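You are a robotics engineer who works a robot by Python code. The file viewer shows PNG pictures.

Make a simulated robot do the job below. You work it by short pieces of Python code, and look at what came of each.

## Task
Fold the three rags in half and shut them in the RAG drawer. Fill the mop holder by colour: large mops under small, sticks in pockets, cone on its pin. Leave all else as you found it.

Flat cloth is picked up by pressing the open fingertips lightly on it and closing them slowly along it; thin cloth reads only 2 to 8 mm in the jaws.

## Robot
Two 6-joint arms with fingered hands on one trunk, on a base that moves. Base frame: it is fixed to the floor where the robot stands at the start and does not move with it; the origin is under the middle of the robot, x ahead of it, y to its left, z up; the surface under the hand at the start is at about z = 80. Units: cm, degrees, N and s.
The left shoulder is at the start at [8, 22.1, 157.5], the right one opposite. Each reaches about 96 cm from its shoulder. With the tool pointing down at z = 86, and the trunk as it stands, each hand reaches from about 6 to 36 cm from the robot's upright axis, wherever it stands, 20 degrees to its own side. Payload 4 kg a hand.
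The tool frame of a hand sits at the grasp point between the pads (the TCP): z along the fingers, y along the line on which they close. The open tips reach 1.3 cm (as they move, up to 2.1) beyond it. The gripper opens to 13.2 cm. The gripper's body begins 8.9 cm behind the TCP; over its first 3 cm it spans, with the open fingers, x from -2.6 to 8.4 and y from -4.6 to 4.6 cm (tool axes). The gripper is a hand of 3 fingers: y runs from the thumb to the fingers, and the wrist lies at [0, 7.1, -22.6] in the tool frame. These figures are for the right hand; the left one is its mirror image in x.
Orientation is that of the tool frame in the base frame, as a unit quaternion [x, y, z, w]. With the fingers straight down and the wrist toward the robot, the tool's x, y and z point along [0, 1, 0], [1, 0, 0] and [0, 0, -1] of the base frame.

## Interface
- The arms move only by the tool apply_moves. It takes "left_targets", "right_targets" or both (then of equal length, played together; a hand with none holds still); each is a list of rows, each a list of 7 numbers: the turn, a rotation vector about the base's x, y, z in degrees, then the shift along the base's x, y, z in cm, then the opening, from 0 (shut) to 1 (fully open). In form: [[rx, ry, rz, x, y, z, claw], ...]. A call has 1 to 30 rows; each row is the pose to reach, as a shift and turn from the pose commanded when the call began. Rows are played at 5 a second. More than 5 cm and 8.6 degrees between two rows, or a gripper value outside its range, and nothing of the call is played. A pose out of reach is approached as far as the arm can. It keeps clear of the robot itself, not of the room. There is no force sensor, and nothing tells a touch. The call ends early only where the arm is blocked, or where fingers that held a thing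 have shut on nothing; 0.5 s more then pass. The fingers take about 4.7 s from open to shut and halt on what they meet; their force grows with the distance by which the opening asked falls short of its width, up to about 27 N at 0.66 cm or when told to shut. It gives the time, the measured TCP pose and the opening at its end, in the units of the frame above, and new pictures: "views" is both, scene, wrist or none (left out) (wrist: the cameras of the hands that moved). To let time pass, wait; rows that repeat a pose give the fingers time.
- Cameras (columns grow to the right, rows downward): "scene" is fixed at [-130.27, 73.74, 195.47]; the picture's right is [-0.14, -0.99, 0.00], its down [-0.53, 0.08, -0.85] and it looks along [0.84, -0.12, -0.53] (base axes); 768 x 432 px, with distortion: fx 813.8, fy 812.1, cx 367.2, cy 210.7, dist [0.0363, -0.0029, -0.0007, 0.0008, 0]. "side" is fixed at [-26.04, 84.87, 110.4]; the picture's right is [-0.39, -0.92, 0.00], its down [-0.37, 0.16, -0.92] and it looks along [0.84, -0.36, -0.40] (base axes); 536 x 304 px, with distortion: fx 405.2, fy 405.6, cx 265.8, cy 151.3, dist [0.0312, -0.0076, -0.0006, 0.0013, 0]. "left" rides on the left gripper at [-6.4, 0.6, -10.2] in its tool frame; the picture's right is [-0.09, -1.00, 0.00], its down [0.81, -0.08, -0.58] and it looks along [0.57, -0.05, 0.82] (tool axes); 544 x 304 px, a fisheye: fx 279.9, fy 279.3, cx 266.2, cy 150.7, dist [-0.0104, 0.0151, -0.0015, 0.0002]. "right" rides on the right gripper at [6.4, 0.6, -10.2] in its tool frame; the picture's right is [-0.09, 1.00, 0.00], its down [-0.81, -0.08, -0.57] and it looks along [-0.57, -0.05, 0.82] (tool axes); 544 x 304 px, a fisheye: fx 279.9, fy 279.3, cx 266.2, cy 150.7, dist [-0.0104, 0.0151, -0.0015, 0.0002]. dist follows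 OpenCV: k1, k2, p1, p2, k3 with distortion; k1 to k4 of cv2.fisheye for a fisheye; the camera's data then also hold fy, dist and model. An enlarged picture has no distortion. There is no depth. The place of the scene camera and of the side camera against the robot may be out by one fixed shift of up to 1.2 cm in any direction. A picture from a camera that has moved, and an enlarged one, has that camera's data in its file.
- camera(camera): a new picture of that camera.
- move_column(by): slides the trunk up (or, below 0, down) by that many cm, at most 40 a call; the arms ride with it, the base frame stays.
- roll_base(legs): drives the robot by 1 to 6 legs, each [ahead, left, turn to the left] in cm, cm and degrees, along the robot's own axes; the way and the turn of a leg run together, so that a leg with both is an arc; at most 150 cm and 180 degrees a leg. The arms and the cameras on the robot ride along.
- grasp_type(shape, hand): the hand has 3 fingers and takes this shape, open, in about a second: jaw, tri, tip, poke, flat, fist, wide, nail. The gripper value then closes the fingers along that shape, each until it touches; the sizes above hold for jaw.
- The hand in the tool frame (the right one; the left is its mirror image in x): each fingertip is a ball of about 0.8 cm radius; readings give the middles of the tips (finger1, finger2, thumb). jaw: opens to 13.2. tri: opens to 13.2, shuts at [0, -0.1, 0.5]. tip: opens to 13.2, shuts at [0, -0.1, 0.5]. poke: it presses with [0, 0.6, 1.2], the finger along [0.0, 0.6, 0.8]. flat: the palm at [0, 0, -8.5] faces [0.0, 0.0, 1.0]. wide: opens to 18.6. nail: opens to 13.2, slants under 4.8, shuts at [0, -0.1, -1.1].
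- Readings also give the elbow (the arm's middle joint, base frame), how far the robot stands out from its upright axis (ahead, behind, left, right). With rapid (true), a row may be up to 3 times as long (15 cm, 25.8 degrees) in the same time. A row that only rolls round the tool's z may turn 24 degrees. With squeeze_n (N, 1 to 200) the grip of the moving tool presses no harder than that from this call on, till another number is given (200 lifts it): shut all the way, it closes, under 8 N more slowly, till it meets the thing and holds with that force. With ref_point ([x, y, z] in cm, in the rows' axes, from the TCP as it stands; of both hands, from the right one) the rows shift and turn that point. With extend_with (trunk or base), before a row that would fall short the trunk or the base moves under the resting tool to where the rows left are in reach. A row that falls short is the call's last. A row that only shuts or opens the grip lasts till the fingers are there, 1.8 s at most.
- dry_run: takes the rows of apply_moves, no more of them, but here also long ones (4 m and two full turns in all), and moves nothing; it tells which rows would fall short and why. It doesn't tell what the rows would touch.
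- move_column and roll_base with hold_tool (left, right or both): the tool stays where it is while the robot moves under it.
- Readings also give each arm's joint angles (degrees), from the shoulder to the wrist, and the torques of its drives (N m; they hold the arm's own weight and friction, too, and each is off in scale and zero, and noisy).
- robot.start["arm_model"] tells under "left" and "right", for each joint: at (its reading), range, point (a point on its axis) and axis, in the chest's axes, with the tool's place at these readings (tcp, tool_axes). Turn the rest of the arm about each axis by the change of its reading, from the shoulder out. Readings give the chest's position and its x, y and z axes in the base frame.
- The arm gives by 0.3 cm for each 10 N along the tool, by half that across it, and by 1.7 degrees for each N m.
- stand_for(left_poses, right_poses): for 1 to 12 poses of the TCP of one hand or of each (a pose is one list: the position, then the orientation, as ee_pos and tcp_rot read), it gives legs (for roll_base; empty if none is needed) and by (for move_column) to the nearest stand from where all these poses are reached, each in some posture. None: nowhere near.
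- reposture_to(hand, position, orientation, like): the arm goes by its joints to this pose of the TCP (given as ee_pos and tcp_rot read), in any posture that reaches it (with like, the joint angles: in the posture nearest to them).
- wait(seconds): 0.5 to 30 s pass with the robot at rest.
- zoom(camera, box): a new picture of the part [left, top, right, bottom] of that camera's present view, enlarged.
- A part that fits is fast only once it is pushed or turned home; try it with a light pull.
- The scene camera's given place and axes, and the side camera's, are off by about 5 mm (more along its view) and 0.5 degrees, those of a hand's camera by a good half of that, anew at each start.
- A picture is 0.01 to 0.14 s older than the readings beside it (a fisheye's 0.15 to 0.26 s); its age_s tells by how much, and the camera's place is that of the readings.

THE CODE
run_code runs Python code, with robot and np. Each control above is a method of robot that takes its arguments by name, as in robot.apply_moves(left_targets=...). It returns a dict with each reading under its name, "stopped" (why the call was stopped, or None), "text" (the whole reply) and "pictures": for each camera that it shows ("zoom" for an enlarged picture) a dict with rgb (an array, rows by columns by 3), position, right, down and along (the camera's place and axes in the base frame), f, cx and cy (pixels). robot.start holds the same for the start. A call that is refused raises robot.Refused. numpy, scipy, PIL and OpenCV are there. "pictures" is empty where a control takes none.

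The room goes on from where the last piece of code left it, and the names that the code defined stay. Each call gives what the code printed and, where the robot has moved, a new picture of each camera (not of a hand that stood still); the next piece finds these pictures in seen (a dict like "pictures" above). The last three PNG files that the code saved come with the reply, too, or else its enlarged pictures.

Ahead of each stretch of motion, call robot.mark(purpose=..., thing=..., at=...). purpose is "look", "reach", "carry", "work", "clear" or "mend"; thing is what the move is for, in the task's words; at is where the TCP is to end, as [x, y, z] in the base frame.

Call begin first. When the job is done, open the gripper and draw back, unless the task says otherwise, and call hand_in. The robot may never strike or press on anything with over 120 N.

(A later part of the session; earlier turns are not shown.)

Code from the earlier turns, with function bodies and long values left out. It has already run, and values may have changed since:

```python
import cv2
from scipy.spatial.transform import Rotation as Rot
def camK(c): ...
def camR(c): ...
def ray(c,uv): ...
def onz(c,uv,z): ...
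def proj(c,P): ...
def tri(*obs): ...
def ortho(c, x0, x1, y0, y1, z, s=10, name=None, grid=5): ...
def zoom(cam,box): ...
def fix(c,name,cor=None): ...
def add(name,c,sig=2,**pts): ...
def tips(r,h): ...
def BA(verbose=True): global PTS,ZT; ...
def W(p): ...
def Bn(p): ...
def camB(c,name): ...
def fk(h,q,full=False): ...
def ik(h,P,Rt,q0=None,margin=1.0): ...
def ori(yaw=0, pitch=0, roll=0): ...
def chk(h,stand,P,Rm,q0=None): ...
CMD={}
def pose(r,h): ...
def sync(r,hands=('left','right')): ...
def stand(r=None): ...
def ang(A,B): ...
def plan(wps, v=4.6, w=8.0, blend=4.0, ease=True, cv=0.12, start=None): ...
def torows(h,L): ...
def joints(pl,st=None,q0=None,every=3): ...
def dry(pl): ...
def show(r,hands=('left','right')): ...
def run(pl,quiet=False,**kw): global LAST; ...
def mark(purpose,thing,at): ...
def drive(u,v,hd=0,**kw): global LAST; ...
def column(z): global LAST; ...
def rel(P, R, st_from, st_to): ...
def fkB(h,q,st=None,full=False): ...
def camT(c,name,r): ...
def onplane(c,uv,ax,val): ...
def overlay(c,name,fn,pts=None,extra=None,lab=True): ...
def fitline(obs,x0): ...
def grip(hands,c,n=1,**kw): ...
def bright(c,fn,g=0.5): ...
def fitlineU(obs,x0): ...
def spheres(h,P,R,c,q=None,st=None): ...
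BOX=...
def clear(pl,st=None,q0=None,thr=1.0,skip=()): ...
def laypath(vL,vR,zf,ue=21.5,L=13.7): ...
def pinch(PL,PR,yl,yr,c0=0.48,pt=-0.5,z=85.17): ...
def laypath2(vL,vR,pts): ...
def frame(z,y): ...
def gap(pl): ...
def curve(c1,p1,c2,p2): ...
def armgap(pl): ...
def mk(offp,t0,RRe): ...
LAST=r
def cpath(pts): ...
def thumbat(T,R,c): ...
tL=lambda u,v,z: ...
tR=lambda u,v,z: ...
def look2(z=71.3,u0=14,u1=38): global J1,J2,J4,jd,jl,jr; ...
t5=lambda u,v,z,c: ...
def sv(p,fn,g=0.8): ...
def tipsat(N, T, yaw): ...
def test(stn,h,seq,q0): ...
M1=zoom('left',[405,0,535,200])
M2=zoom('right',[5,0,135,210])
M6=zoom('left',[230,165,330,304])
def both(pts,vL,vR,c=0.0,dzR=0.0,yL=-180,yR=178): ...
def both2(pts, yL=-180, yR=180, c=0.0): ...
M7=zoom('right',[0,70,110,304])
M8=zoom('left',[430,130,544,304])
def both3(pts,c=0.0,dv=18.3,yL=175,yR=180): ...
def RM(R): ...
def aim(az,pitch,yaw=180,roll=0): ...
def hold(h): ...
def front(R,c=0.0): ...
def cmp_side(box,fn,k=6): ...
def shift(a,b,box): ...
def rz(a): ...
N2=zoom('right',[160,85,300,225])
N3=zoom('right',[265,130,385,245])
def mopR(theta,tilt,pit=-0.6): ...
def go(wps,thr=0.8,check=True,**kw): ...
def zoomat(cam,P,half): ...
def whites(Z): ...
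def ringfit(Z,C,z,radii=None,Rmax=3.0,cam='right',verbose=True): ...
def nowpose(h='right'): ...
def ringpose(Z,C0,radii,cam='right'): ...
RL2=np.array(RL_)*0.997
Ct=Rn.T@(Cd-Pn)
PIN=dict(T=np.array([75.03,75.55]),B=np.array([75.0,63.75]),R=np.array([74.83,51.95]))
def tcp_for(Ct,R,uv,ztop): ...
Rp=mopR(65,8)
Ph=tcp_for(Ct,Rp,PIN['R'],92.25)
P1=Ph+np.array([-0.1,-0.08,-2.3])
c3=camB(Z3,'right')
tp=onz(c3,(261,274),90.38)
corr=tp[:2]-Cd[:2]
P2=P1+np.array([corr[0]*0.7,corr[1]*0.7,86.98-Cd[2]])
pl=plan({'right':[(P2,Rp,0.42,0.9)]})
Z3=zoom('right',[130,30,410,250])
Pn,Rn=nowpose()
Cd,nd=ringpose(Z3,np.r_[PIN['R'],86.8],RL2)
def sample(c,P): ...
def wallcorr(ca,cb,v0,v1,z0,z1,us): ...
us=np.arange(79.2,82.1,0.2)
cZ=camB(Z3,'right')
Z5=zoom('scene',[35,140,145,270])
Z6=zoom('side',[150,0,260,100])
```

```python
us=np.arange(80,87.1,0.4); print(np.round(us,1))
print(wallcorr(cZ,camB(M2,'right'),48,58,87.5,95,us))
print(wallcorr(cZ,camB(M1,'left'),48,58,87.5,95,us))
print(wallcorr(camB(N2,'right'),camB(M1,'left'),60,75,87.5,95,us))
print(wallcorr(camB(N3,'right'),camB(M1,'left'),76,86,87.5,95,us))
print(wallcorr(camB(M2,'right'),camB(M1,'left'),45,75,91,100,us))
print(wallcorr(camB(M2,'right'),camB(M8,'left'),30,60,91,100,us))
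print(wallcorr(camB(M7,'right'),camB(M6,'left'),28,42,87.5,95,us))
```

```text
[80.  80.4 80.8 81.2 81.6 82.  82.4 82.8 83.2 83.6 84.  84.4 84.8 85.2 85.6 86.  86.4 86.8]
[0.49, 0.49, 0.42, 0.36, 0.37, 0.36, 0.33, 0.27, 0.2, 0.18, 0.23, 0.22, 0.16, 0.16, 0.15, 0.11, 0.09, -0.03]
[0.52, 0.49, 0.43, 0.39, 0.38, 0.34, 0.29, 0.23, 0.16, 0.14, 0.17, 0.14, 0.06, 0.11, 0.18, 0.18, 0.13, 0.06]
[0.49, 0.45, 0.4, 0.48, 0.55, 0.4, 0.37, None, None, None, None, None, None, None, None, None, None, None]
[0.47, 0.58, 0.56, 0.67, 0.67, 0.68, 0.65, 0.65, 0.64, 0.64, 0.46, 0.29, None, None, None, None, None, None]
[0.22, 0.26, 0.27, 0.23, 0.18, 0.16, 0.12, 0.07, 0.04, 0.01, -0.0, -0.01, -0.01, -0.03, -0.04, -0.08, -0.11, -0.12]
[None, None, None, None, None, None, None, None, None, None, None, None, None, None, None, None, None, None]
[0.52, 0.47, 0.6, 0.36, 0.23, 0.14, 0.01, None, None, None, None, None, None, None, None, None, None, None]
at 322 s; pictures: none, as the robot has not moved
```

```python
BOX['wall']=([80.4,-200,0],[200,200,300])
add('right',Z3,2,pR_t=(270,365))
OFF=np.array([0.12,0.11,-0.06])
def pickpose(C,R,tilt,surf=84.0):
    P=np.array([C[0],C[1],0.0])-R@np.array([0.12,0.15,0]); P[2]=surf+0.96+0.5+1.2*np.sin(np.radians(tilt))+0.045-0.12
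    return P-OFF
Rg=mopR(60,8); Pg=pickpose([75.84,23.2],Rg,8); print(Pg)
P=CMD['right'][0].copy()
mark('reach','large brown mop',Pg)
pl=plan({'right':[(np.array([P[0]-0.1,P[1],93.4]),Rp,0.62,2.4),(np.array([74.8,40.0,93.6]),mopR(62,8),0.63,4.0),(np.array([Pg[0]-0.1,Pg[1]+0.3,90.0]),Rg,0.63,3.6),(Pg+[0,0,1.8],Rg,0.63,1.6),(Pg,Rg,0.63,0.9)]},blend=2.5)
clear(pl,thr=0.8); joints(pl)
r=run(pl)
print([np.round(Bn(t),2) for t in tips(LAST,'right')])
Z1=zoom('right',[130,30,410,250]); sv(Z1,'a.png',0.8)
Cd,nd=ringpose(Z1,[75.84,23.2,85.25],RL2)
```

```text
[75.9  23.02 85.61]
right near: {('box', 'wall'): (0.1, 12), ('k2', 'wall'): (0.7, 12), ('tip', 'top'): (0.2, 15)}
right 16 rows maxerr 0.00 maxstep 4 min [ -16.   28.   84.  -42. -110. -133.] max [  15.   37.   97.  -26.  -88. -105.] end [  15.   28.   91.  -26.  -88. -131.]
right P [76.01 23.08 85.62] dP [0.11 0.06 0.01] dang 0.3 w 8.28 q [15.3, 27.8, 0.0, 91.6, -25.9, -87.9, -130.7] tq [-0.73, 18.15, -0.06, 6.28, -0.25, 0.17, 0.02]
t 325.9 stand [  6.58  54.83 126.04   7.7 ] stopped None
[array([72.64, 26.79, 85.04]), array([74.64, 27.96, 85.31]), array([78.54, 18.84, 85.07])]
ring centre [75.75 23.38 85.3 ] tilt deg [-0.3  0.2] n 75 rms 0.014
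at 326 s; pictures: scene, right, side, a.png
```

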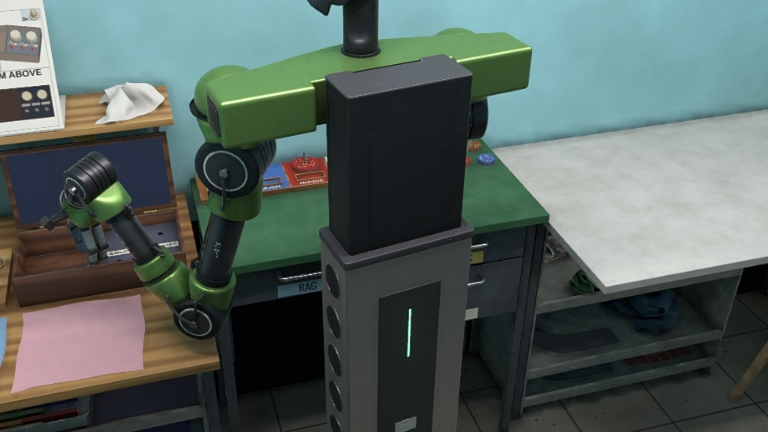

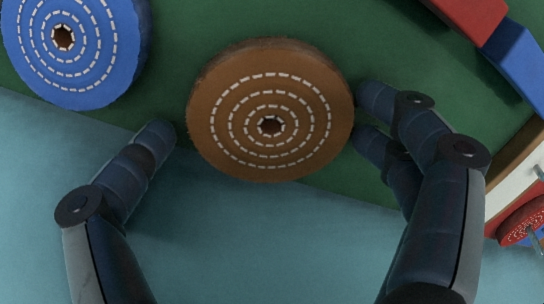

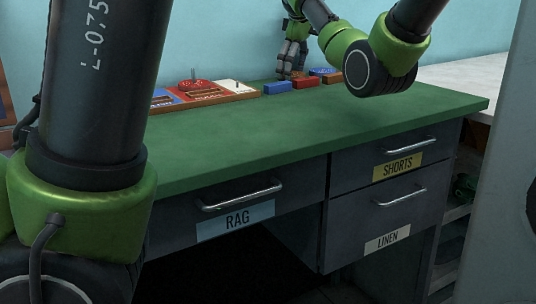

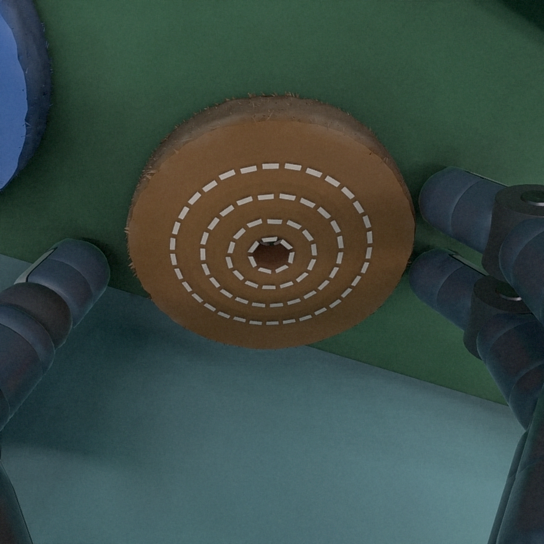

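```python
Zb=zoomat('right',[74.8,13.6,85.25],4.3); Cbl,_=ringpose(Zb,[74.8,13.6,85.25],RL2)
def inhand(Ct0,radii,box=[130,30,410,250]):
    Z=zoom('right',box); Pn,Rn=nowpose(); Cd,nd=ringpose(Z,Pn+Rn@Ct0,radii); Ct=Rn.T@(Cd-Pn)
    print('in hand',np.round(Ct,2),LAST['right_fingertips'],LAST['right_width']); return Z,Ct,nd,Cd
def closelift(P,R,c0,c1,sq=10,up=2.6):
    n=max(2,int(np.ceil((c0-c1)/0.045)))
    rows=[(P,R,c0+(c1-c0)*(i+1)/n) for i in range(n)]+[(P,R,c1),(P+[0,0,0.1],R,c1),(P+[0,0,0.5],R,c1),(P+[-0.05,0,1.4],R,c1),(P+[-0.15,0,up],R,c1)]
    return run({'right':rows},squeeze_n=sq)
r=closelift(Pg+np.array([-0.1,0.15,-0.07]),Rg,0.63,0.42)
Z3,Ct,nd,Cd=inhand(np.array([0.25,0.21,0.27]),RL2); sv(Z3,'a.png',0.8)
assert 6.2<LAST['right_width']<6.9 and nd[2]>0.997
Rp=mopR(63,8); Ph=tcp_for(Ct,Rp,PIN['T']+[-0.1,0.05],92.3)-OFF
mark('carry','large brown mop',[75.05,75.55,87.3])
pl=plan({'right':[(np.array([74.0,29.0,92.6]),mopR(60,8),0.42,2.6),(np.array([72.5,50.0,94.0]),mopR(60,8),0.42,4.4),(np.array([74.6,70.0,93.6]),mopR(62,8),0.42,4.0),(Ph,Rp,0.42,1.8)]},blend=4)
clear(pl,thr=0.8); joints(pl); r=run(pl)
Z3,Ct,nd,Cd=inhand(Ct,RL2); sv(Z3,'b.png',0.8)
```

```text
ring centre [74.72 13.82 85.27] tilt deg [-0.4  0.2] n 76 rms 0.014
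right P [75.76 23.21 88.04] dP [ 0.12  0.04 -0.1 ] dang 0.3 w 6.58 q [15.1, 29.0, 0.0, 94.1, -26.0, -91.2, -132.2] tq [-0.09, 19.33, -0.06, 7.37, -0.22, 0.33, -0.04]
t 328.6 stand [  6.58  54.83 126.03   7.7 ] stopped None
ring centre [75.5  23.41 87.8 ] tilt deg [-1.1  0.4] n 75 rms 0.014
in hand [0.16 0.3  0.22] [[1.22, 4.29, 0.52], [-1.18, 4.24, 0.46], [0.0, -4.08, 0.36]] 6.58
right near: {('box', 'wall'): (0.7, 0), ('wrist', 'lid'): (0.5, 17)}
right 18 rows maxerr 0.00 maxstep 8 min [ -34.   29.   40.  -43. -111. -132.] max [ 14.  62. 101. -27. -93. -81.] end [ -34.   62.   40.  -41. -102.  -81.]
right P [75.17 75.38 92.55] dP [ 0.11  0.1  -0.05] dang 0.3 w 6.58 q [-33.7, 61.3, 0.0, 41.3, -41.0, -102.7, -82.1] tq [0.13, 25.72, -0.09, 7.56, -0.48, -0.05, -0.01]
t 333.2 stand [  6.58  54.83 126.03   7.7 ] stopped None
ring centre [74.9  75.61 92.3 ] tilt deg [-0.8  0.5] n 75 rms 0.014
in hand [0.16 0.32 0.23] [[1.22, 4.29, 0.52], [-1.18, 4.24, 0.46], [0.0, -4.08, 0.36]] 6.58
at 333 s; pictures: scene, right, side, a.png, b.png
```

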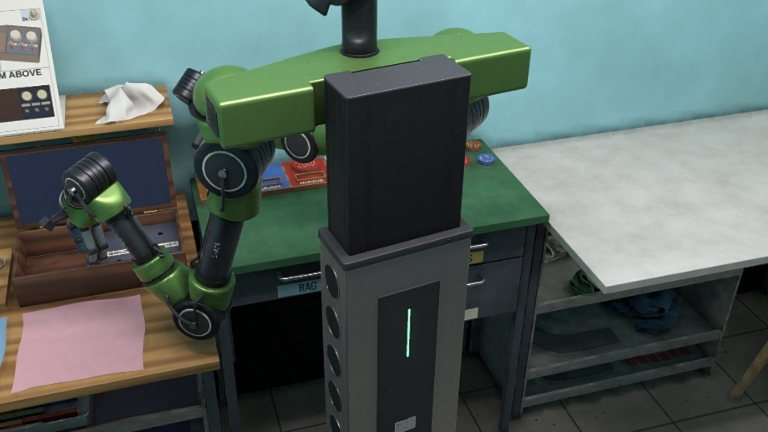

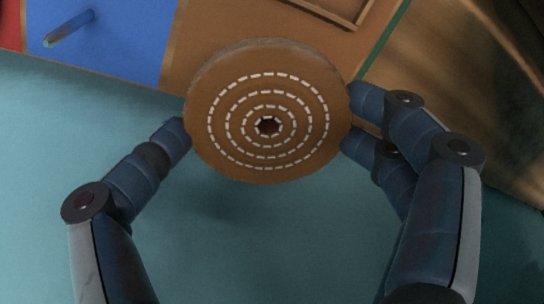

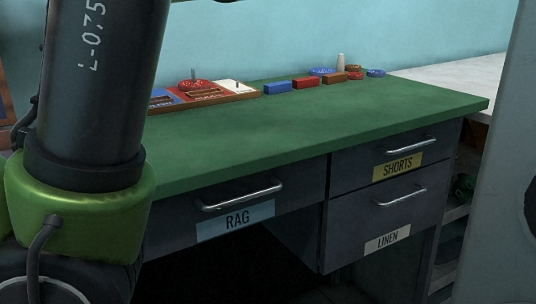

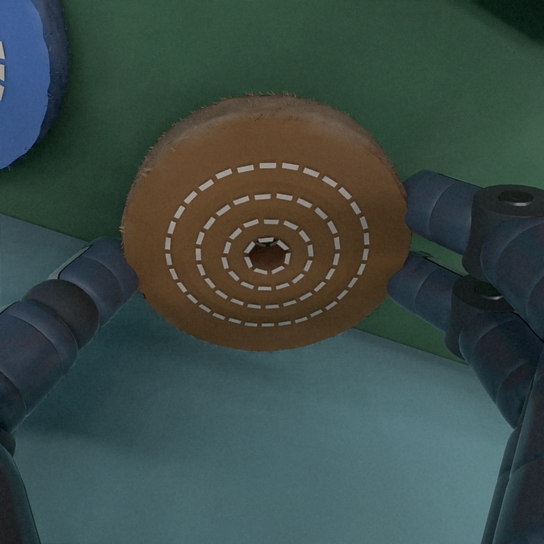

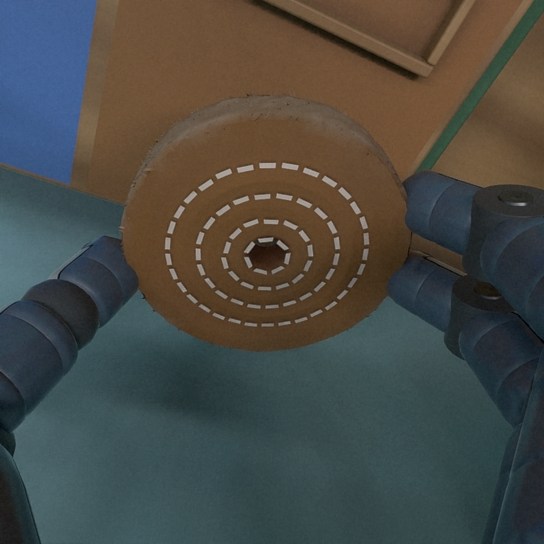

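```python
Z5=zoom('scene',[110,50,250,220]); sv(Z5,'a.png',0.7)
sc_=camB(seen['scene'],'scene')
for nm,uv in [('shelf front corner',(173,118)),('shelf back',(166,86)),('lid top',(165,133)),('lid hinge',(176,206)),('table corner',(219,358)),('table back',(186,196))]:
    print(nm,[np.round(onplane(sc_,uv,1,v_),1) for v_ in (85,86.5,88)])
print('table',onz(sc_,(219,358),80),onz(sc_,(186,196),80))
f_=fkB('right',np.array(LAST['right_joint angles']),stand(),True); print(np.round(f_[2],1)); print(proj(sc_,f_[2][5]))
c3=camB(Z3,'right'); Zp=zoomat('right',np.r_[PIN['B'],89],3.2); sv(Zp,'b.png',0.7)
```

```text
shelf front corner [array([ 80.6,  85. , 102.4]), array([ 42.6,  86.5, 120.3]), array([  4.5,  88. , 138.2])]
shelf back [array([ 97.1,  85. , 104.4]), array([ 55.9,  86.5, 121.9]), array([ 14.7,  88. , 139.4])]
lid top [array([176.8,  85. ,  51.2]), array([120.3,  86.5,  79. ]), array([ 63.8,  88. , 106.7])]
lid hinge [array([174.3,  85. ,  19.3]), array([118.2,  86.5,  53.1]), array([62.2, 88. , 87. ])]
table corner [array([15.6, 85. , 76.2]), array([-10. ,  86.5,  99.1]), array([-35.5,  88. , 122. ])]
table back [array([68., 85., 86.]), array([ 32.3,  86.5, 107.1]), array([ -3.3,  88. , 128.1])]
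table [11.35 85.25 80.  ] [78.17 84.57 80.  ]
[[ 17.5  34.  136.4]
 [ 17.5  34.  126. ]
 [ 24.9  40.6 120.6]
 [ 43.5  57.  111.4]
 [ 52.2  64.6 110.1]
 [ 69.2  79.6 115.3]
 [ 71.9  76.  109.9]]
[193.57  86.88]
at 333 s; pictures: a.png, b.png
```

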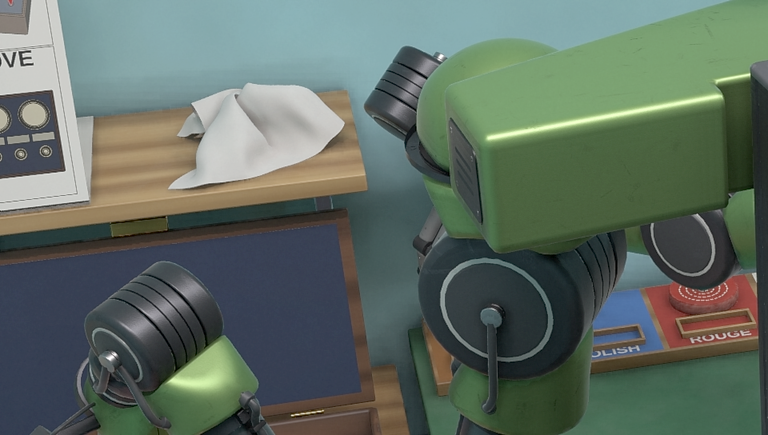

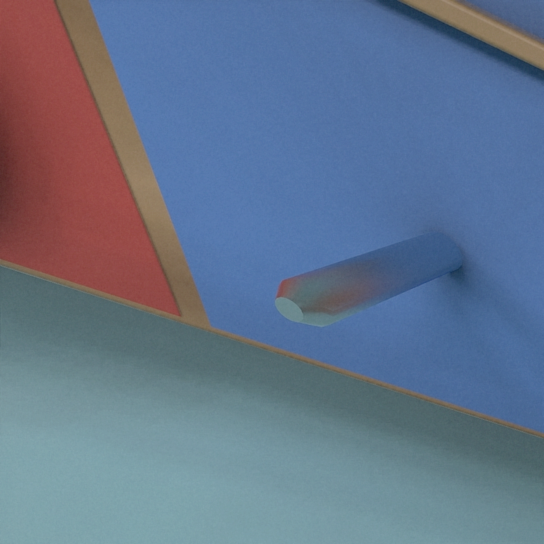

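```python
c5=camB(Z5,'scene')
for nm,uv,us_ in [('wrist left',(364,107),(64,68,72)),('shelf front top',(366,176),(60,64,68)),('shelf back top',(345,90),(76,80)),('lid top',(347,209),(60,66,72))]:
    print(nm,[np.round(onplane(c5,uv,0,u_),1) for u_ in us_])
q0=np.array(LAST['right_joint angles'])
def wristinfo(P,R):
    q,e=chk('right',stand(),P,R,q0); f_=fkB('right',q,stand(),True); w=f_[2][5]
    fa=f_[2][5]-f_[2][4]; fa/=np.linalg.norm(fa); j7=f_[2][6]-w; j7/=np.linalg.norm(j7); ax=np.cross(fa,j7); ax/=np.linalg.norm(ax)
    ext=abs(ax[1])*4.6+np.sqrt(1-ax[1]**2)*4.3
    return np.round(q).astype(int),round(e,2),np.round(w,1),np.round(ax,2),round(w[1]+ext,2)
def rx(a): return Rot.from_euler('x',a,degrees=True).as_matrix()
print(wristinfo(CMD['right'][0],Rp))
for th,rl in ((63,0),(58,0),(58,3),(55,3),(52,0),(52,3)):
    R_=rx(rl)@mopR(th,8); print(th,rl,wristinfo(tcp_for(Ct,R_,PIN['T'],87.1),R_))
```

```text
wrist left [array([ 64. ,  85. , 116.9]), array([ 68. ,  84.8, 115.1]), array([ 72. ,  84.6, 113.4])]
shelf front top [array([ 60. ,  85.8, 111.9]), array([ 64. ,  85.7, 110. ]), array([ 68. ,  85.5, 108.1])]
shelf back top [array([ 76. ,  86. , 113.7]), array([ 80. ,  85.9, 112. ])]
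lid top [array([ 60. ,  87.9, 108.8]), array([ 66. ,  87.7, 105.9]), array([ 72. ,  87.6, 103. ])]
(array([ -34,   62,    0,   40,  -41, -102,  -81]), 0.0, array([ 69.2,  79.9, 115. ]), array([-0.4 ,  0.65, -0.64]), np.float64(86.19))
63 0 (array([-34,  62,   0,  30, -40, -95, -75]), 0.0, array([ 69.4,  80. , 109.8]), array([-0.49,  0.59, -0.64]), np.float64(86.17))
58 0 (array([-34,  60,   0,  35, -40, -94, -81]), 0.0, array([ 69. ,  79.5, 109.8]), array([-0.46,  0.61, -0.64]), np.float64(85.68))
58 3 (array([-33,  57,   0,  41, -38, -94, -82]), 0.0, array([ 69. ,  78.3, 109.9]), array([-0.45,  0.66, -0.61]), np.float64(84.54))
55 3 (array([-33,  56,   0,  43, -38, -93, -85]), 0.0, array([ 68.8,  78. , 109.9]), array([-0.44,  0.66, -0.6 ]), np.float64(84.23))
52 0 (array([-33,  57,   0,  40, -40, -92, -87]), 0.0, array([ 68.6,  78.8, 109.8]), array([-0.44,  0.63, -0.63]), np.float64(85.06))
52 3 (array([-33,  55,   0,  45, -37, -92, -88]), 0.0, array([ 68.6,  77.6, 109.9]), array([-0.43,  0.67, -0.6 ]), np.float64(83.9))
at 333 s; pictures: none, as the robot has not moved
```

```python
cp=camB(Zp,'right'); print(onz(cp,(289,309),90.38),onz(cp,(440,255),85.6))
BOX['shelf']=([60,85.7,108.5],[80,130,112.5]); BOX['lid']=([58,87.5,80],[80,130,109])
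Rp=rx(2.5)@mopR(57,8)
tgt=PIN['T']+[-0.08,0.04]
Pa=tcp_for(Ct,Rp,tgt,92.0)-OFF; Pb=tcp_for(Ct,Rp,tgt,89.9)-OFF
pl=plan({'right':[(Pa,Rp,0.42,0.6),(Pb,Rp,0.42,0.6)]},blend=0.05,w=3.0)
for p in pl['right']: print(np.round(p[0]+p[1]@Ct+OFF,2))
clear(pl,thr=1.0)
r=run(pl)
Z3,Ct2,nd,Cd=inhand(Ct,RL2,[200,70,340,190]); sv(Z3,'a.png',0.8)
```

```text
[74.99 63.86 90.38] [75.15 63.76 85.6 ]
[74.93 75.61 92.22]
[74.94 75.6  92.11]
[74.95 75.59 91.97]
[74.95 75.59 91.45]
[74.95 75.59 90.93]
[74.95 75.59 90.41]
[74.95 75.59 90.06]
[74.95 75.59 89.9 ]
right near: {('box', 'wall'): (0.9, 0), ('wrist', 'shelf'): (0.6, 0)}
right P [75.25 75.41 90.13] dP [ 0.14  0.14 -0.07] dang 0.2 w 6.58 q [-32.9, 56.8, 0.0, 46.5, -38.7, -98.1, -86.0] tq [-0.27, 24.13, -0.01, 6.14, -0.3, -0.47, -0.2]
t 335.3 stand [  6.59  54.83 126.03   7.7 ] stopped None
ring centre [75.   75.59 89.92] tilt deg [-0.9 -2. ] n 86 rms 0.014
in hand [0.15 0.28 0.21] [[1.22, 4.29, 0.52], [-1.18, 4.24, 0.46], [0.0, -4.08, 0.36]] 6.58
at 335 s; pictures: scene, right, side, a.png
```

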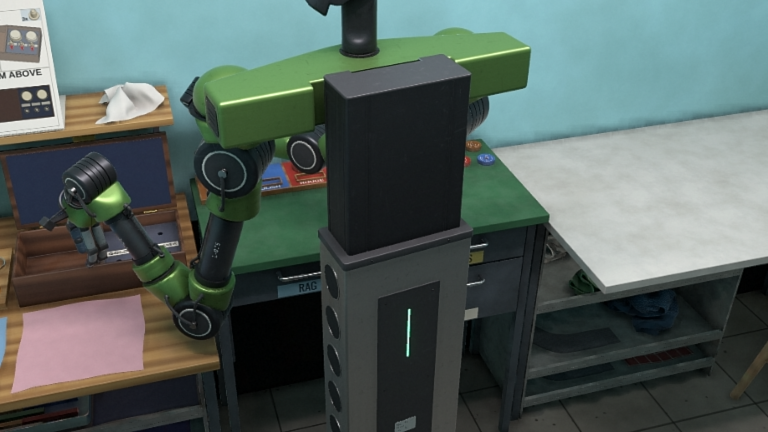

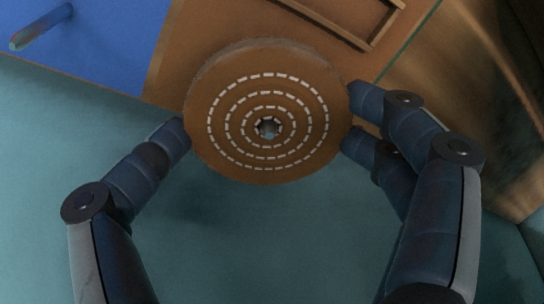

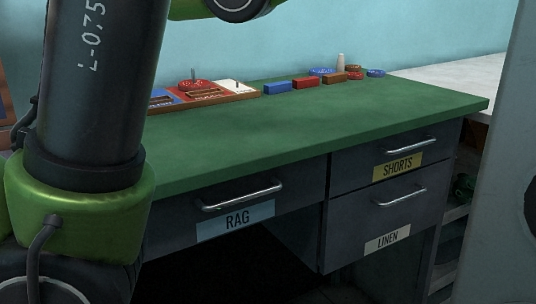

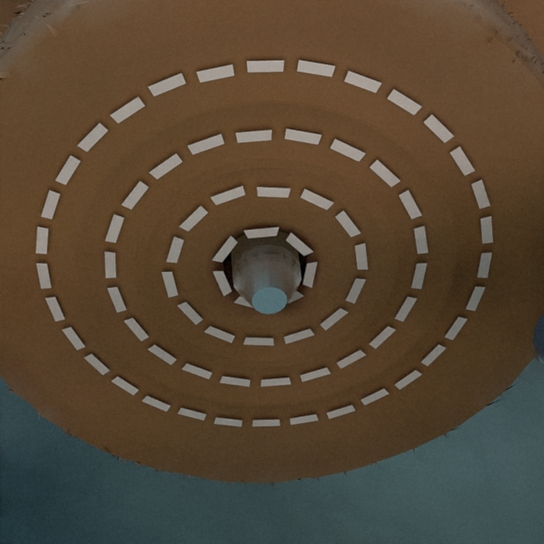

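```python
c3=camB(Z3,'right'); tp=onz(c3,(269,300),90.4); print('pin tip',tp); add('right',Z3,2,pT_t=(269,300))
corr=tp[:2]-Cd[:2]; print(corr)
P2=Pb+np.array([corr[0]*0.7,corr[1]*0.7,87.1-Cd[2]])
pl=plan({'right':[(P2,Rp,0.42,0.9)]}); clear(pl,thr=0.5)
pl['right']+= [(P2,Rp,0.52),(P2,Rp,0.61),(P2,Rp,0.61)]
r=run(pl)
Z3=zoom('right',[130,30,410,250]); sv(Z3,'a.png',0.8)
Cd,nd=ringpose(Z3,np.r_[PIN['T'],86.85],RL2)
```

```text
pin tip [75.02 75.61 90.4 ]
[0.02 0.02]
right near: {('tip', 'holder'): (0.5, 4)}
right P [75.21 75.36 87.33] dP [ 0.07  0.08 -0.05] dang 0.3 w 8.05 q [-33.0, 56.2, 0.0, 43.1, -38.4, -95.0, -83.5] tq [-0.09, 25.68, 0.01, 7.33, -0.37, 0.08, 0.03]
t 337.5 stand [  6.58  54.83 126.03   7.7 ] stopped None
ring centre [75.01 75.6  86.92] tilt deg [-0.3  0.2] n 68 rms 0.014
at 338 s; pictures: scene, right, side, a.png
```

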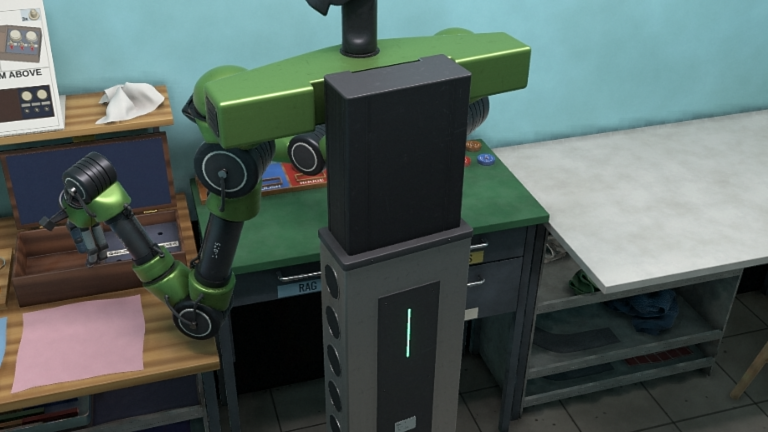

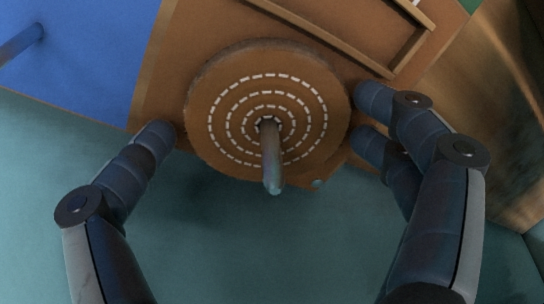

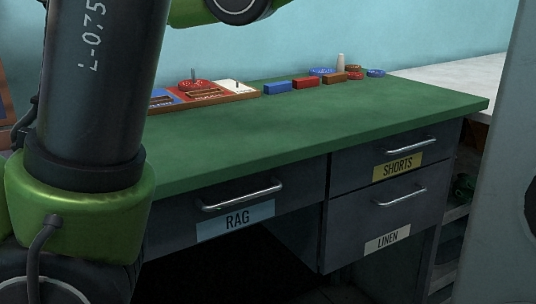

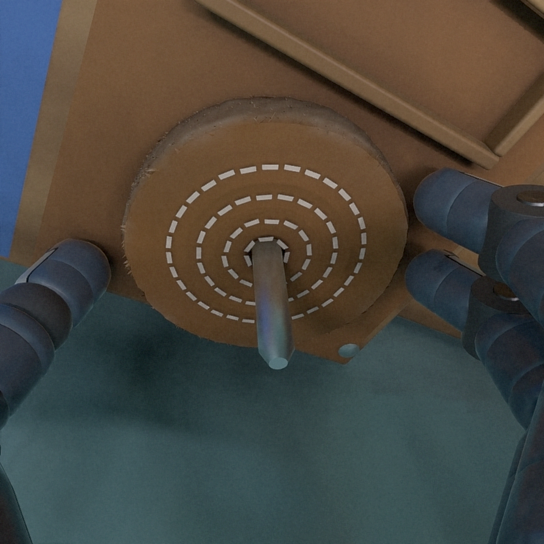

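```python
add('right',Z3,2,pT_t=(278,364))
Rg=mopR(55,5); Pg=pickpose([74.7,13.85],Rg,5)+np.array([0,0.05,-0.06]); print(Pg)
P=CMD['right'][0].copy()
mark('reach','large blue mop',Pg)
pl=plan({'right':[(np.array([P[0]-0.15,P[1],93.5]),Rp,0.62,2.4),(np.array([73.0,50.0,94.0]),mopR(56,8),0.63,4.5),(np.array([74.0,24.0,92.5]),mopR(55,6),0.63,4.5),(Pg+[0,0.3,4.2],Rg,0.63,3.0),(Pg+[0,0,1.8],Rg,0.63,1.6),(Pg,Rg,0.63,0.9)]},blend=2.5)
clear(pl,thr=1.2); joints(pl)
r=run(pl)
print([np.round(Bn(t),2) for t in tips(LAST,'right')])
Z1=zoom('right',[130,30,410,250]); sv(Z1,'a.png',0.8)
Cd,nd=ringpose(Z1,[74.72,13.82,85.25],RL2)
Zc=zoom('right',[0,0,180,190]); sv(Zc,'b.png',0.8)
Zs=zoom('right',[280,0,544,130]); sv(Zs,'c.png',0.8)
```

```text
[74.76 13.74 85.49]
right near: {('box', 'wall'): (0.8, 19), ('k2', 'wall'): (1.2, 22), ('tip', 'top'): (0.1, 22)}
right 23 rows maxerr 0.00 maxstep 10 min [ -33.   30.   44.  -41. -108. -145.] max [ 25.  57. 101. -20. -83. -84.] end [  25.   30.   88.  -20.  -83. -144.]
right P [74.82 13.71 85.52] dP [ 0.06 -0.03  0.03] dang 0.2 w 8.19 q [25.1, 30.0, 0.0, 88.1, -19.7, -83.4, -144.2] tq [-0.37, 17.92, -0.11, 6.32, -0.16, 0.49, 0.07]
t 342.4 stand [  6.58  54.83 126.04   7.7 ] stopped None
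[array([71.03, 17.07, 85.01]), array([72.98, 18.35, 85.25]), array([77.78,  9.66, 85.12])]
ring centre [74.69 13.7  84.92] tilt deg [-0.1  0.4] n 75 rms 0.014
at 342 s; pictures: scene, right, side, a.png, b.png, c.png
```

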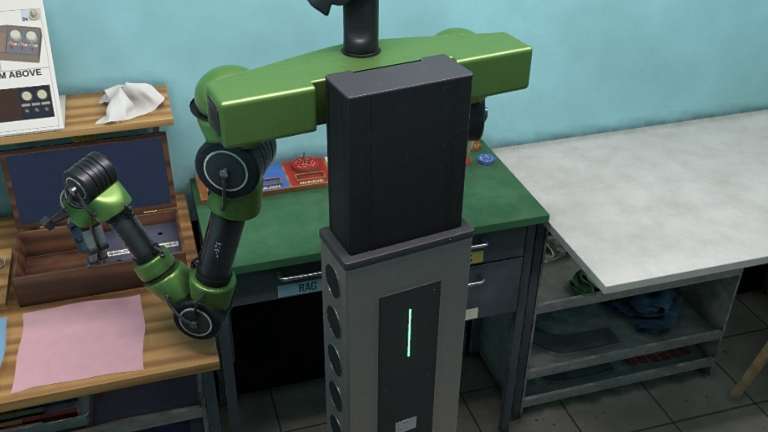

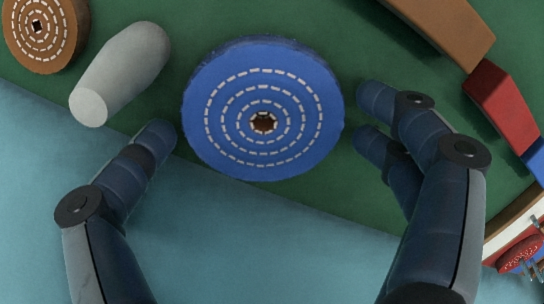

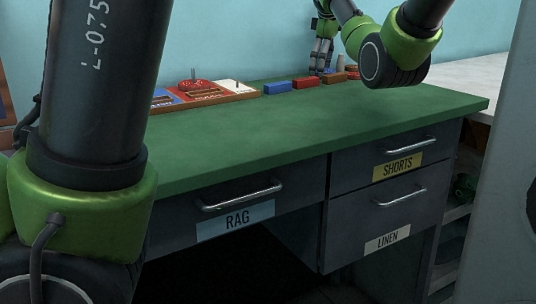

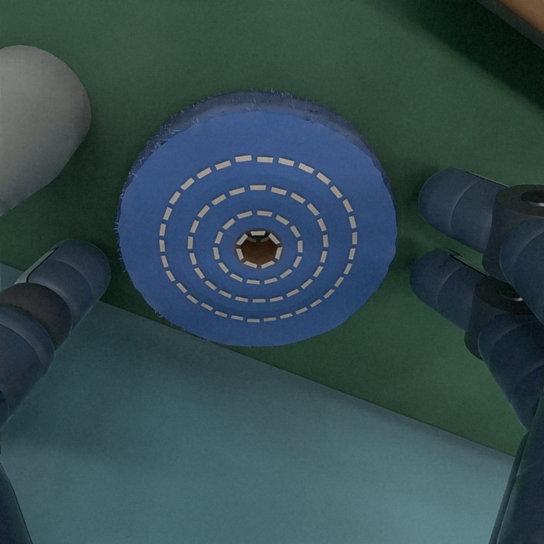

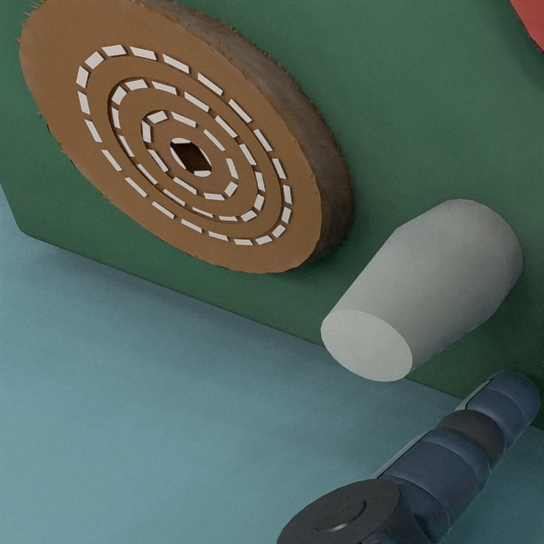

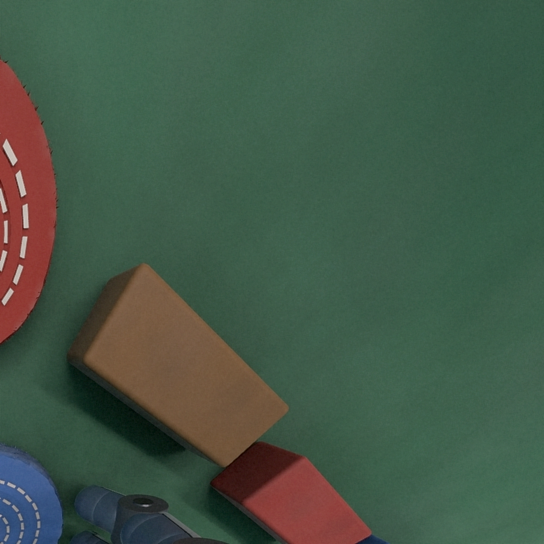

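```python
Z1=zoom('right',[130,30,410,250]); print(Z1.get('age_s'))
Cd,nd=ringpose(Z1,[74.72,13.82,85.25],RL2)
ringfit(Z1,[74.6,13.7],85.27,RL2); ringfit(Zb,[74.72,13.82],85.27,RL2)
print(tri((camB(Z1,'right'),(259,249)),(camB(Zb,'right'),tuple(proj(camB(Zb,'right'),Cbl)))))
print(nowpose()[0], np.round(Bn(np.array(Z1['position'])),2), np.round(Bn(np.array(Zc['position'])),2))
```

```text
0.235
ring centre [74.69 13.7  84.92] tilt deg [-0.1  0.4] n 75 rms 0.014
centre [74.48 13.57] scale 0.9645 n 75 rms 0.014
centre [74.72 13.82] scale 1.0024 n 76 rms 0.015
(array([74.73, 13.69, 85.02]), [0.11, 0.11])
[74.82 13.71 85.52] [68.68  9.93 95.12] [68.68  9.93 95.12]
at 342 s; pictures: 553_zoom.png
```

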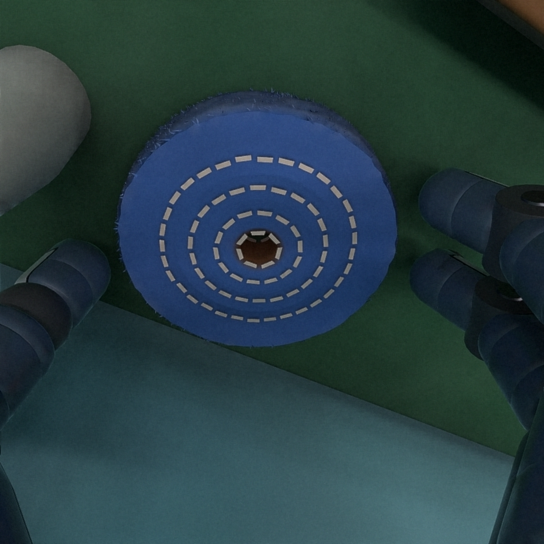

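```python
r=closelift(Pg+np.array([0.03,-0.05,-0.02]),Rg,0.63,0.42)
Z3,Ct,nd,Cd=inhand(np.array([0.2,0.25,0.25]),RL2); sv(Z3,'a.png',0.8)
Zc2=zoom('right',[0,0,180,190]); sv(Zc2,'c.png',0.8)
assert 6.2<LAST['right_width']<6.9 and nd[2]>0.997
```

```text
right P [74.78 13.73 88.02] dP [ 0.14  0.04 -0.05] dang 0.2 w 6.51 q [25.1, 31.5, 0.0, 90.1, -19.6, -86.7, -145.4] tq [-0.49, 20.18, -0.07, 6.93, -0.22, 0.5, 0.05]
t 346.1 stand [  6.58  54.83 126.03   7.7 ] stopped None
ring centre [74.45 13.87 87.83] tilt deg [-0.5  0.7] n 75 rms 0.014
in hand [0.2  0.3  0.18] [[1.11, 4.29, 0.52], [-1.24, 4.12, 0.5], [-0.02, -3.97, 0.35]] 6.51
at 346 s; pictures: scene, right, side, a.png, c.png
```

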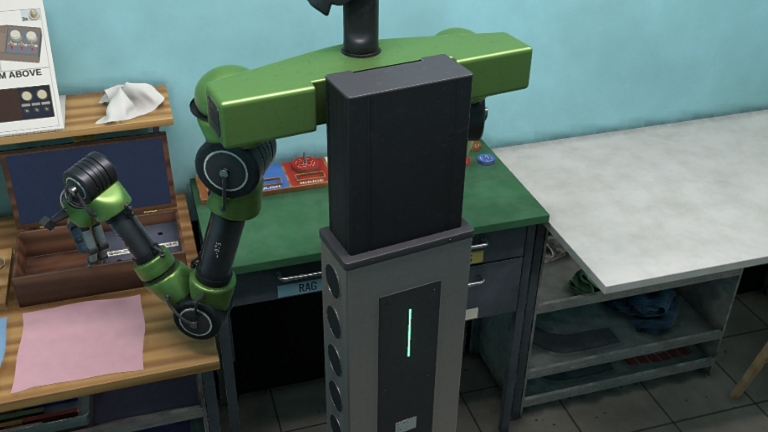

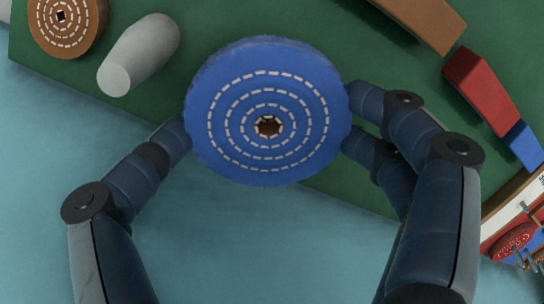

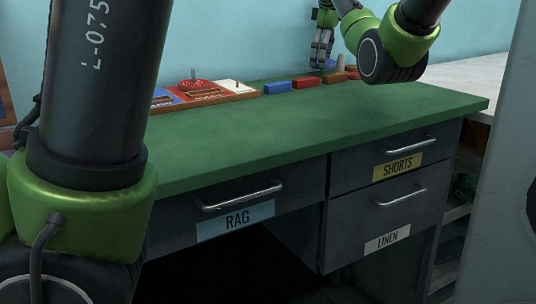

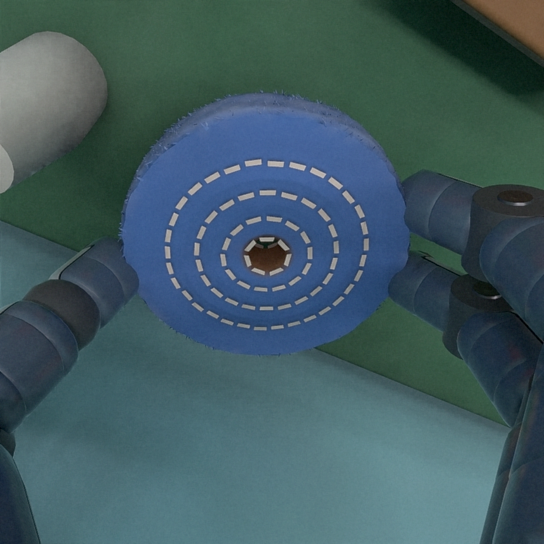

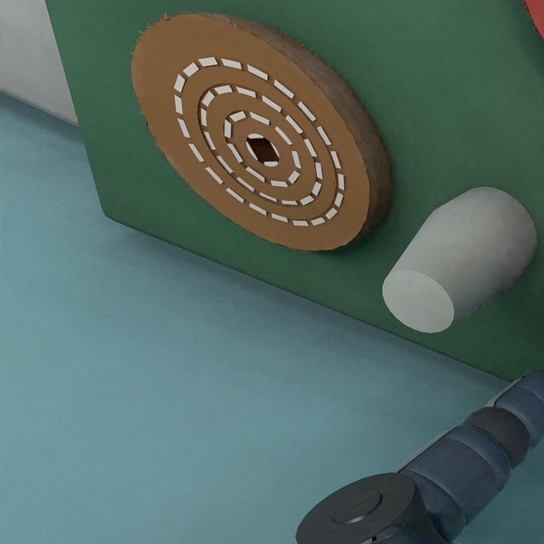

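```python
Zs2=zoom('right',[350,0,544,180])
PIN['B']=np.array([74.97,63.81]); PIN['T']=np.array([75.02,75.6]); PIN['R']=np.array([74.78,52.0])
def carry_to_pin(Ct,Rp,uv,c,via,zin=89.9,thick=1.3):
    Ph=tcp_for(Ct,Rp,uv,90.4+thick+1.3)-OFF; Pa=tcp_for(Ct,Rp,uv,90.4+thick+0.5)-OFF; Pb=tcp_for(Ct,Rp,uv,zin)-OFF
    pl=plan({'right':via+[(Ph,Rp,c,2.0)]},blend=4)
    n=int(np.ceil((Pa[2]-Pb[2])/0.5))
    pl['right']+=[((Ph+Pa)/2,Rp,c),(Pa,Rp,c)]+[(Pa+(Pb-Pa)*(i+1)/n,Rp,c) for i in range(n)]+[(Pb,Rp,c)]
    return pl,Pb
Rp=mopR(63,5)
mark('carry','large blue mop',[75.0,63.75,87.2])
pl,Pb=carry_to_pin(Ct,Rp,PIN['B'],0.42,[(np.array([73.8,20.0,92.3]),mopR(56,5),0.42,2.8),(np.array([72.8,42.0,93.8]),mopR(59,6),0.42,4.4),(np.array([74.5,58.0,93.8]),mopR(62,5),0.42,4.0)])
clear(pl,thr=0.8); joints(pl); dry(pl)
```

```text
right near: {('box', 'wall'): (0.2, 16)}
right 25 rows maxerr 0.00 maxstep 5 min [ -26.   30.   65.  -43. -111. -145.] max [ 24.  49. 101. -21. -88. -97.] end [ -26.   47.   65.  -42. -107.  -97.]
every row is in reach
right fingertips at the last pose, as now bent (base frame): [[60.8, 77.5, 89.5], [62.8, 78.8, 89.7], [66.6, 71.5, 89.6]]
at 346 s; pictures: scene, side, 558_zoom.png
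```

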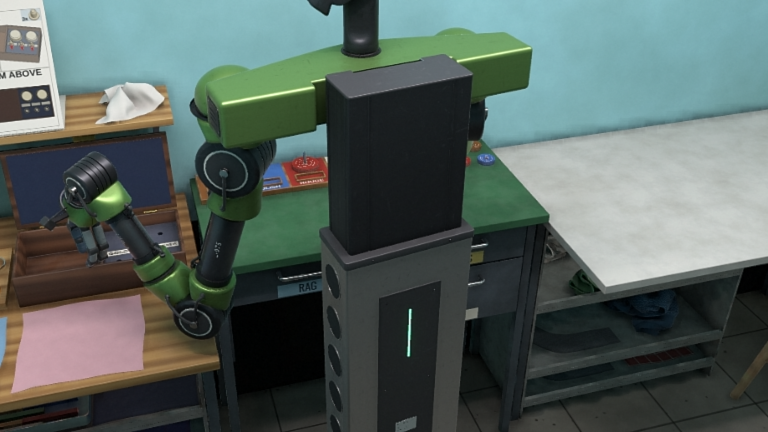

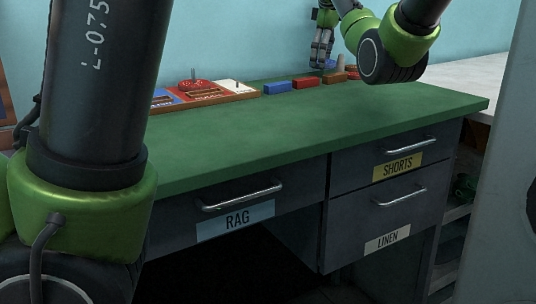

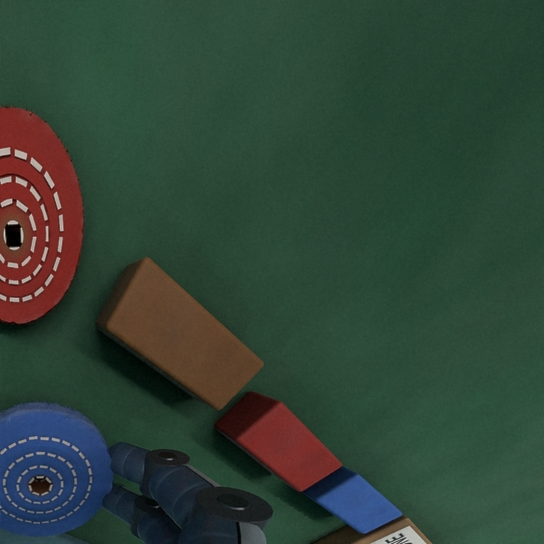

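```python
Rp=mopR(63,6)
pl,Pb=carry_to_pin(Ct,Rp,PIN['B'],0.42,[(np.array([73.8,20.0,92.3]),mopR(56,5),0.42,2.8),(np.array([72.8,42.0,93.8]),mopR(59,6),0.42,4.4),(np.array([74.5,58.0,93.8]),mopR(62,6),0.42,4.0)])
r=run(pl)
Z3,Ct2,nd,Cd=inhand(Ct,RL2,[200,70,340,190]); sv(Z3,'a.png',0.8)
```

```text
right P [75.28 63.69 90.06] dP [ 0.13  0.17 -0.1 ] dang 0.4 w 6.51 q [-25.4, 46.2, 0.0, 66.9, -41.6, -106.8, -96.5] tq [-0.12, 23.71, 0.0, 7.0, -0.34, 0.2, 0.05]
t 351.3 stand [  6.58  54.83 126.03   7.7 ] stopped None
ring centre [74.97 63.88 89.87] tilt deg [-1.2  0.2] n 90 rms 0.015
in hand [0.2  0.31 0.17] [[1.11, 4.29, 0.52], [-1.24, 4.12, 0.5], [-0.02, -3.97, 0.35]] 6.51
at 351 s; pictures: scene, right, side, a.png
```

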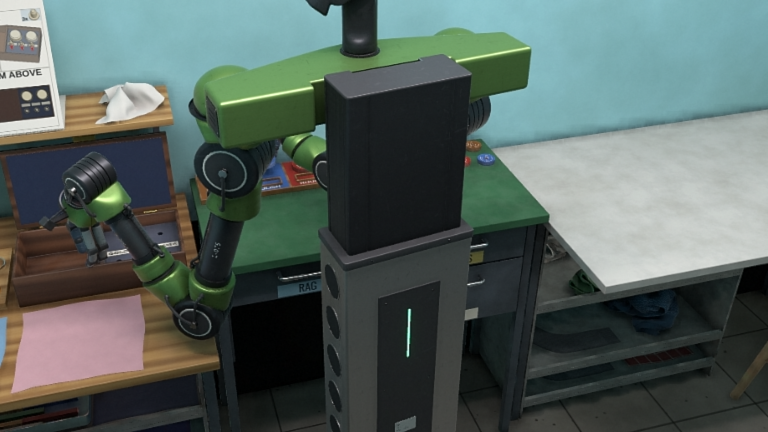

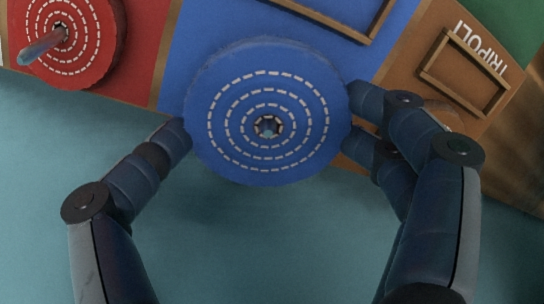

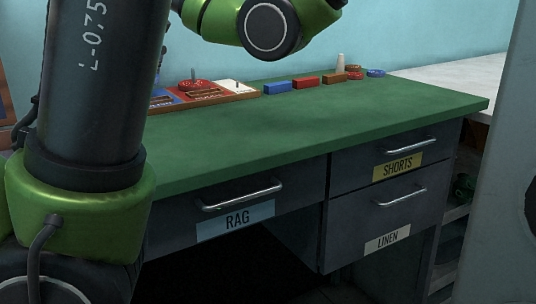

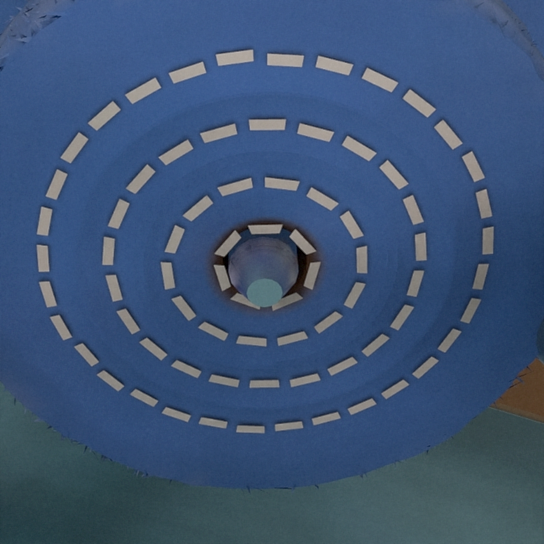

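```python
c3=camB(Z3,'right'); tp=onz(c3,(265,292),90.4); print('pin tip',tp)
corr=tp[:2]-Cd[:2]; print(corr)
P2=Pb+np.array([corr[0]*0.7,corr[1]*0.7,87.05-Cd[2]])
pl=plan({'right':[(P2,Rp,0.42,0.9)]}); clear(pl,thr=0.5)
pl['right']+= [(P2,Rp,0.52),(P2,Rp,0.61),(P2,Rp,0.61)]
r=run(pl)
Z3=zoom('right',[130,30,410,250]); Cd,nd=ringpose(Z3,np.r_[PIN['B'],86.85],RL2)
Y1=zoom('side',[255,55,345,105]); sv(Y1,'a.png',0.8)
Y2=zoom('side',[315,45,395,95]); sv(Y2,'b.png',0.8)
sv(Zs2,'c.png',0.7)
```

```text
pin tip [74.93 63.84 90.4 ]
[-0.04 -0.04]
right near: {('box', 'wall'): (0.4, 0), ('tip', 'holder'): (0.4, 4)}
right P [75.17 63.6  87.27] dP [ 0.04  0.12 -0.06] dang 0.4 w 7.94 q [-25.4, 44.6, 0.0, 65.2, -41.0, -104.3, -94.2] tq [-0.14, 22.51, 0.03, 7.38, -0.47, 0.0, -0.04]
t 354.4 stand [  6.58  54.83 126.03   7.7 ] stopped None
ring centre [74.84 63.85 86.93] tilt deg [0.2 0.3] n 68 rms 0.014
at 354 s; pictures: scene, right, side, a.png, b.png, c.png
```

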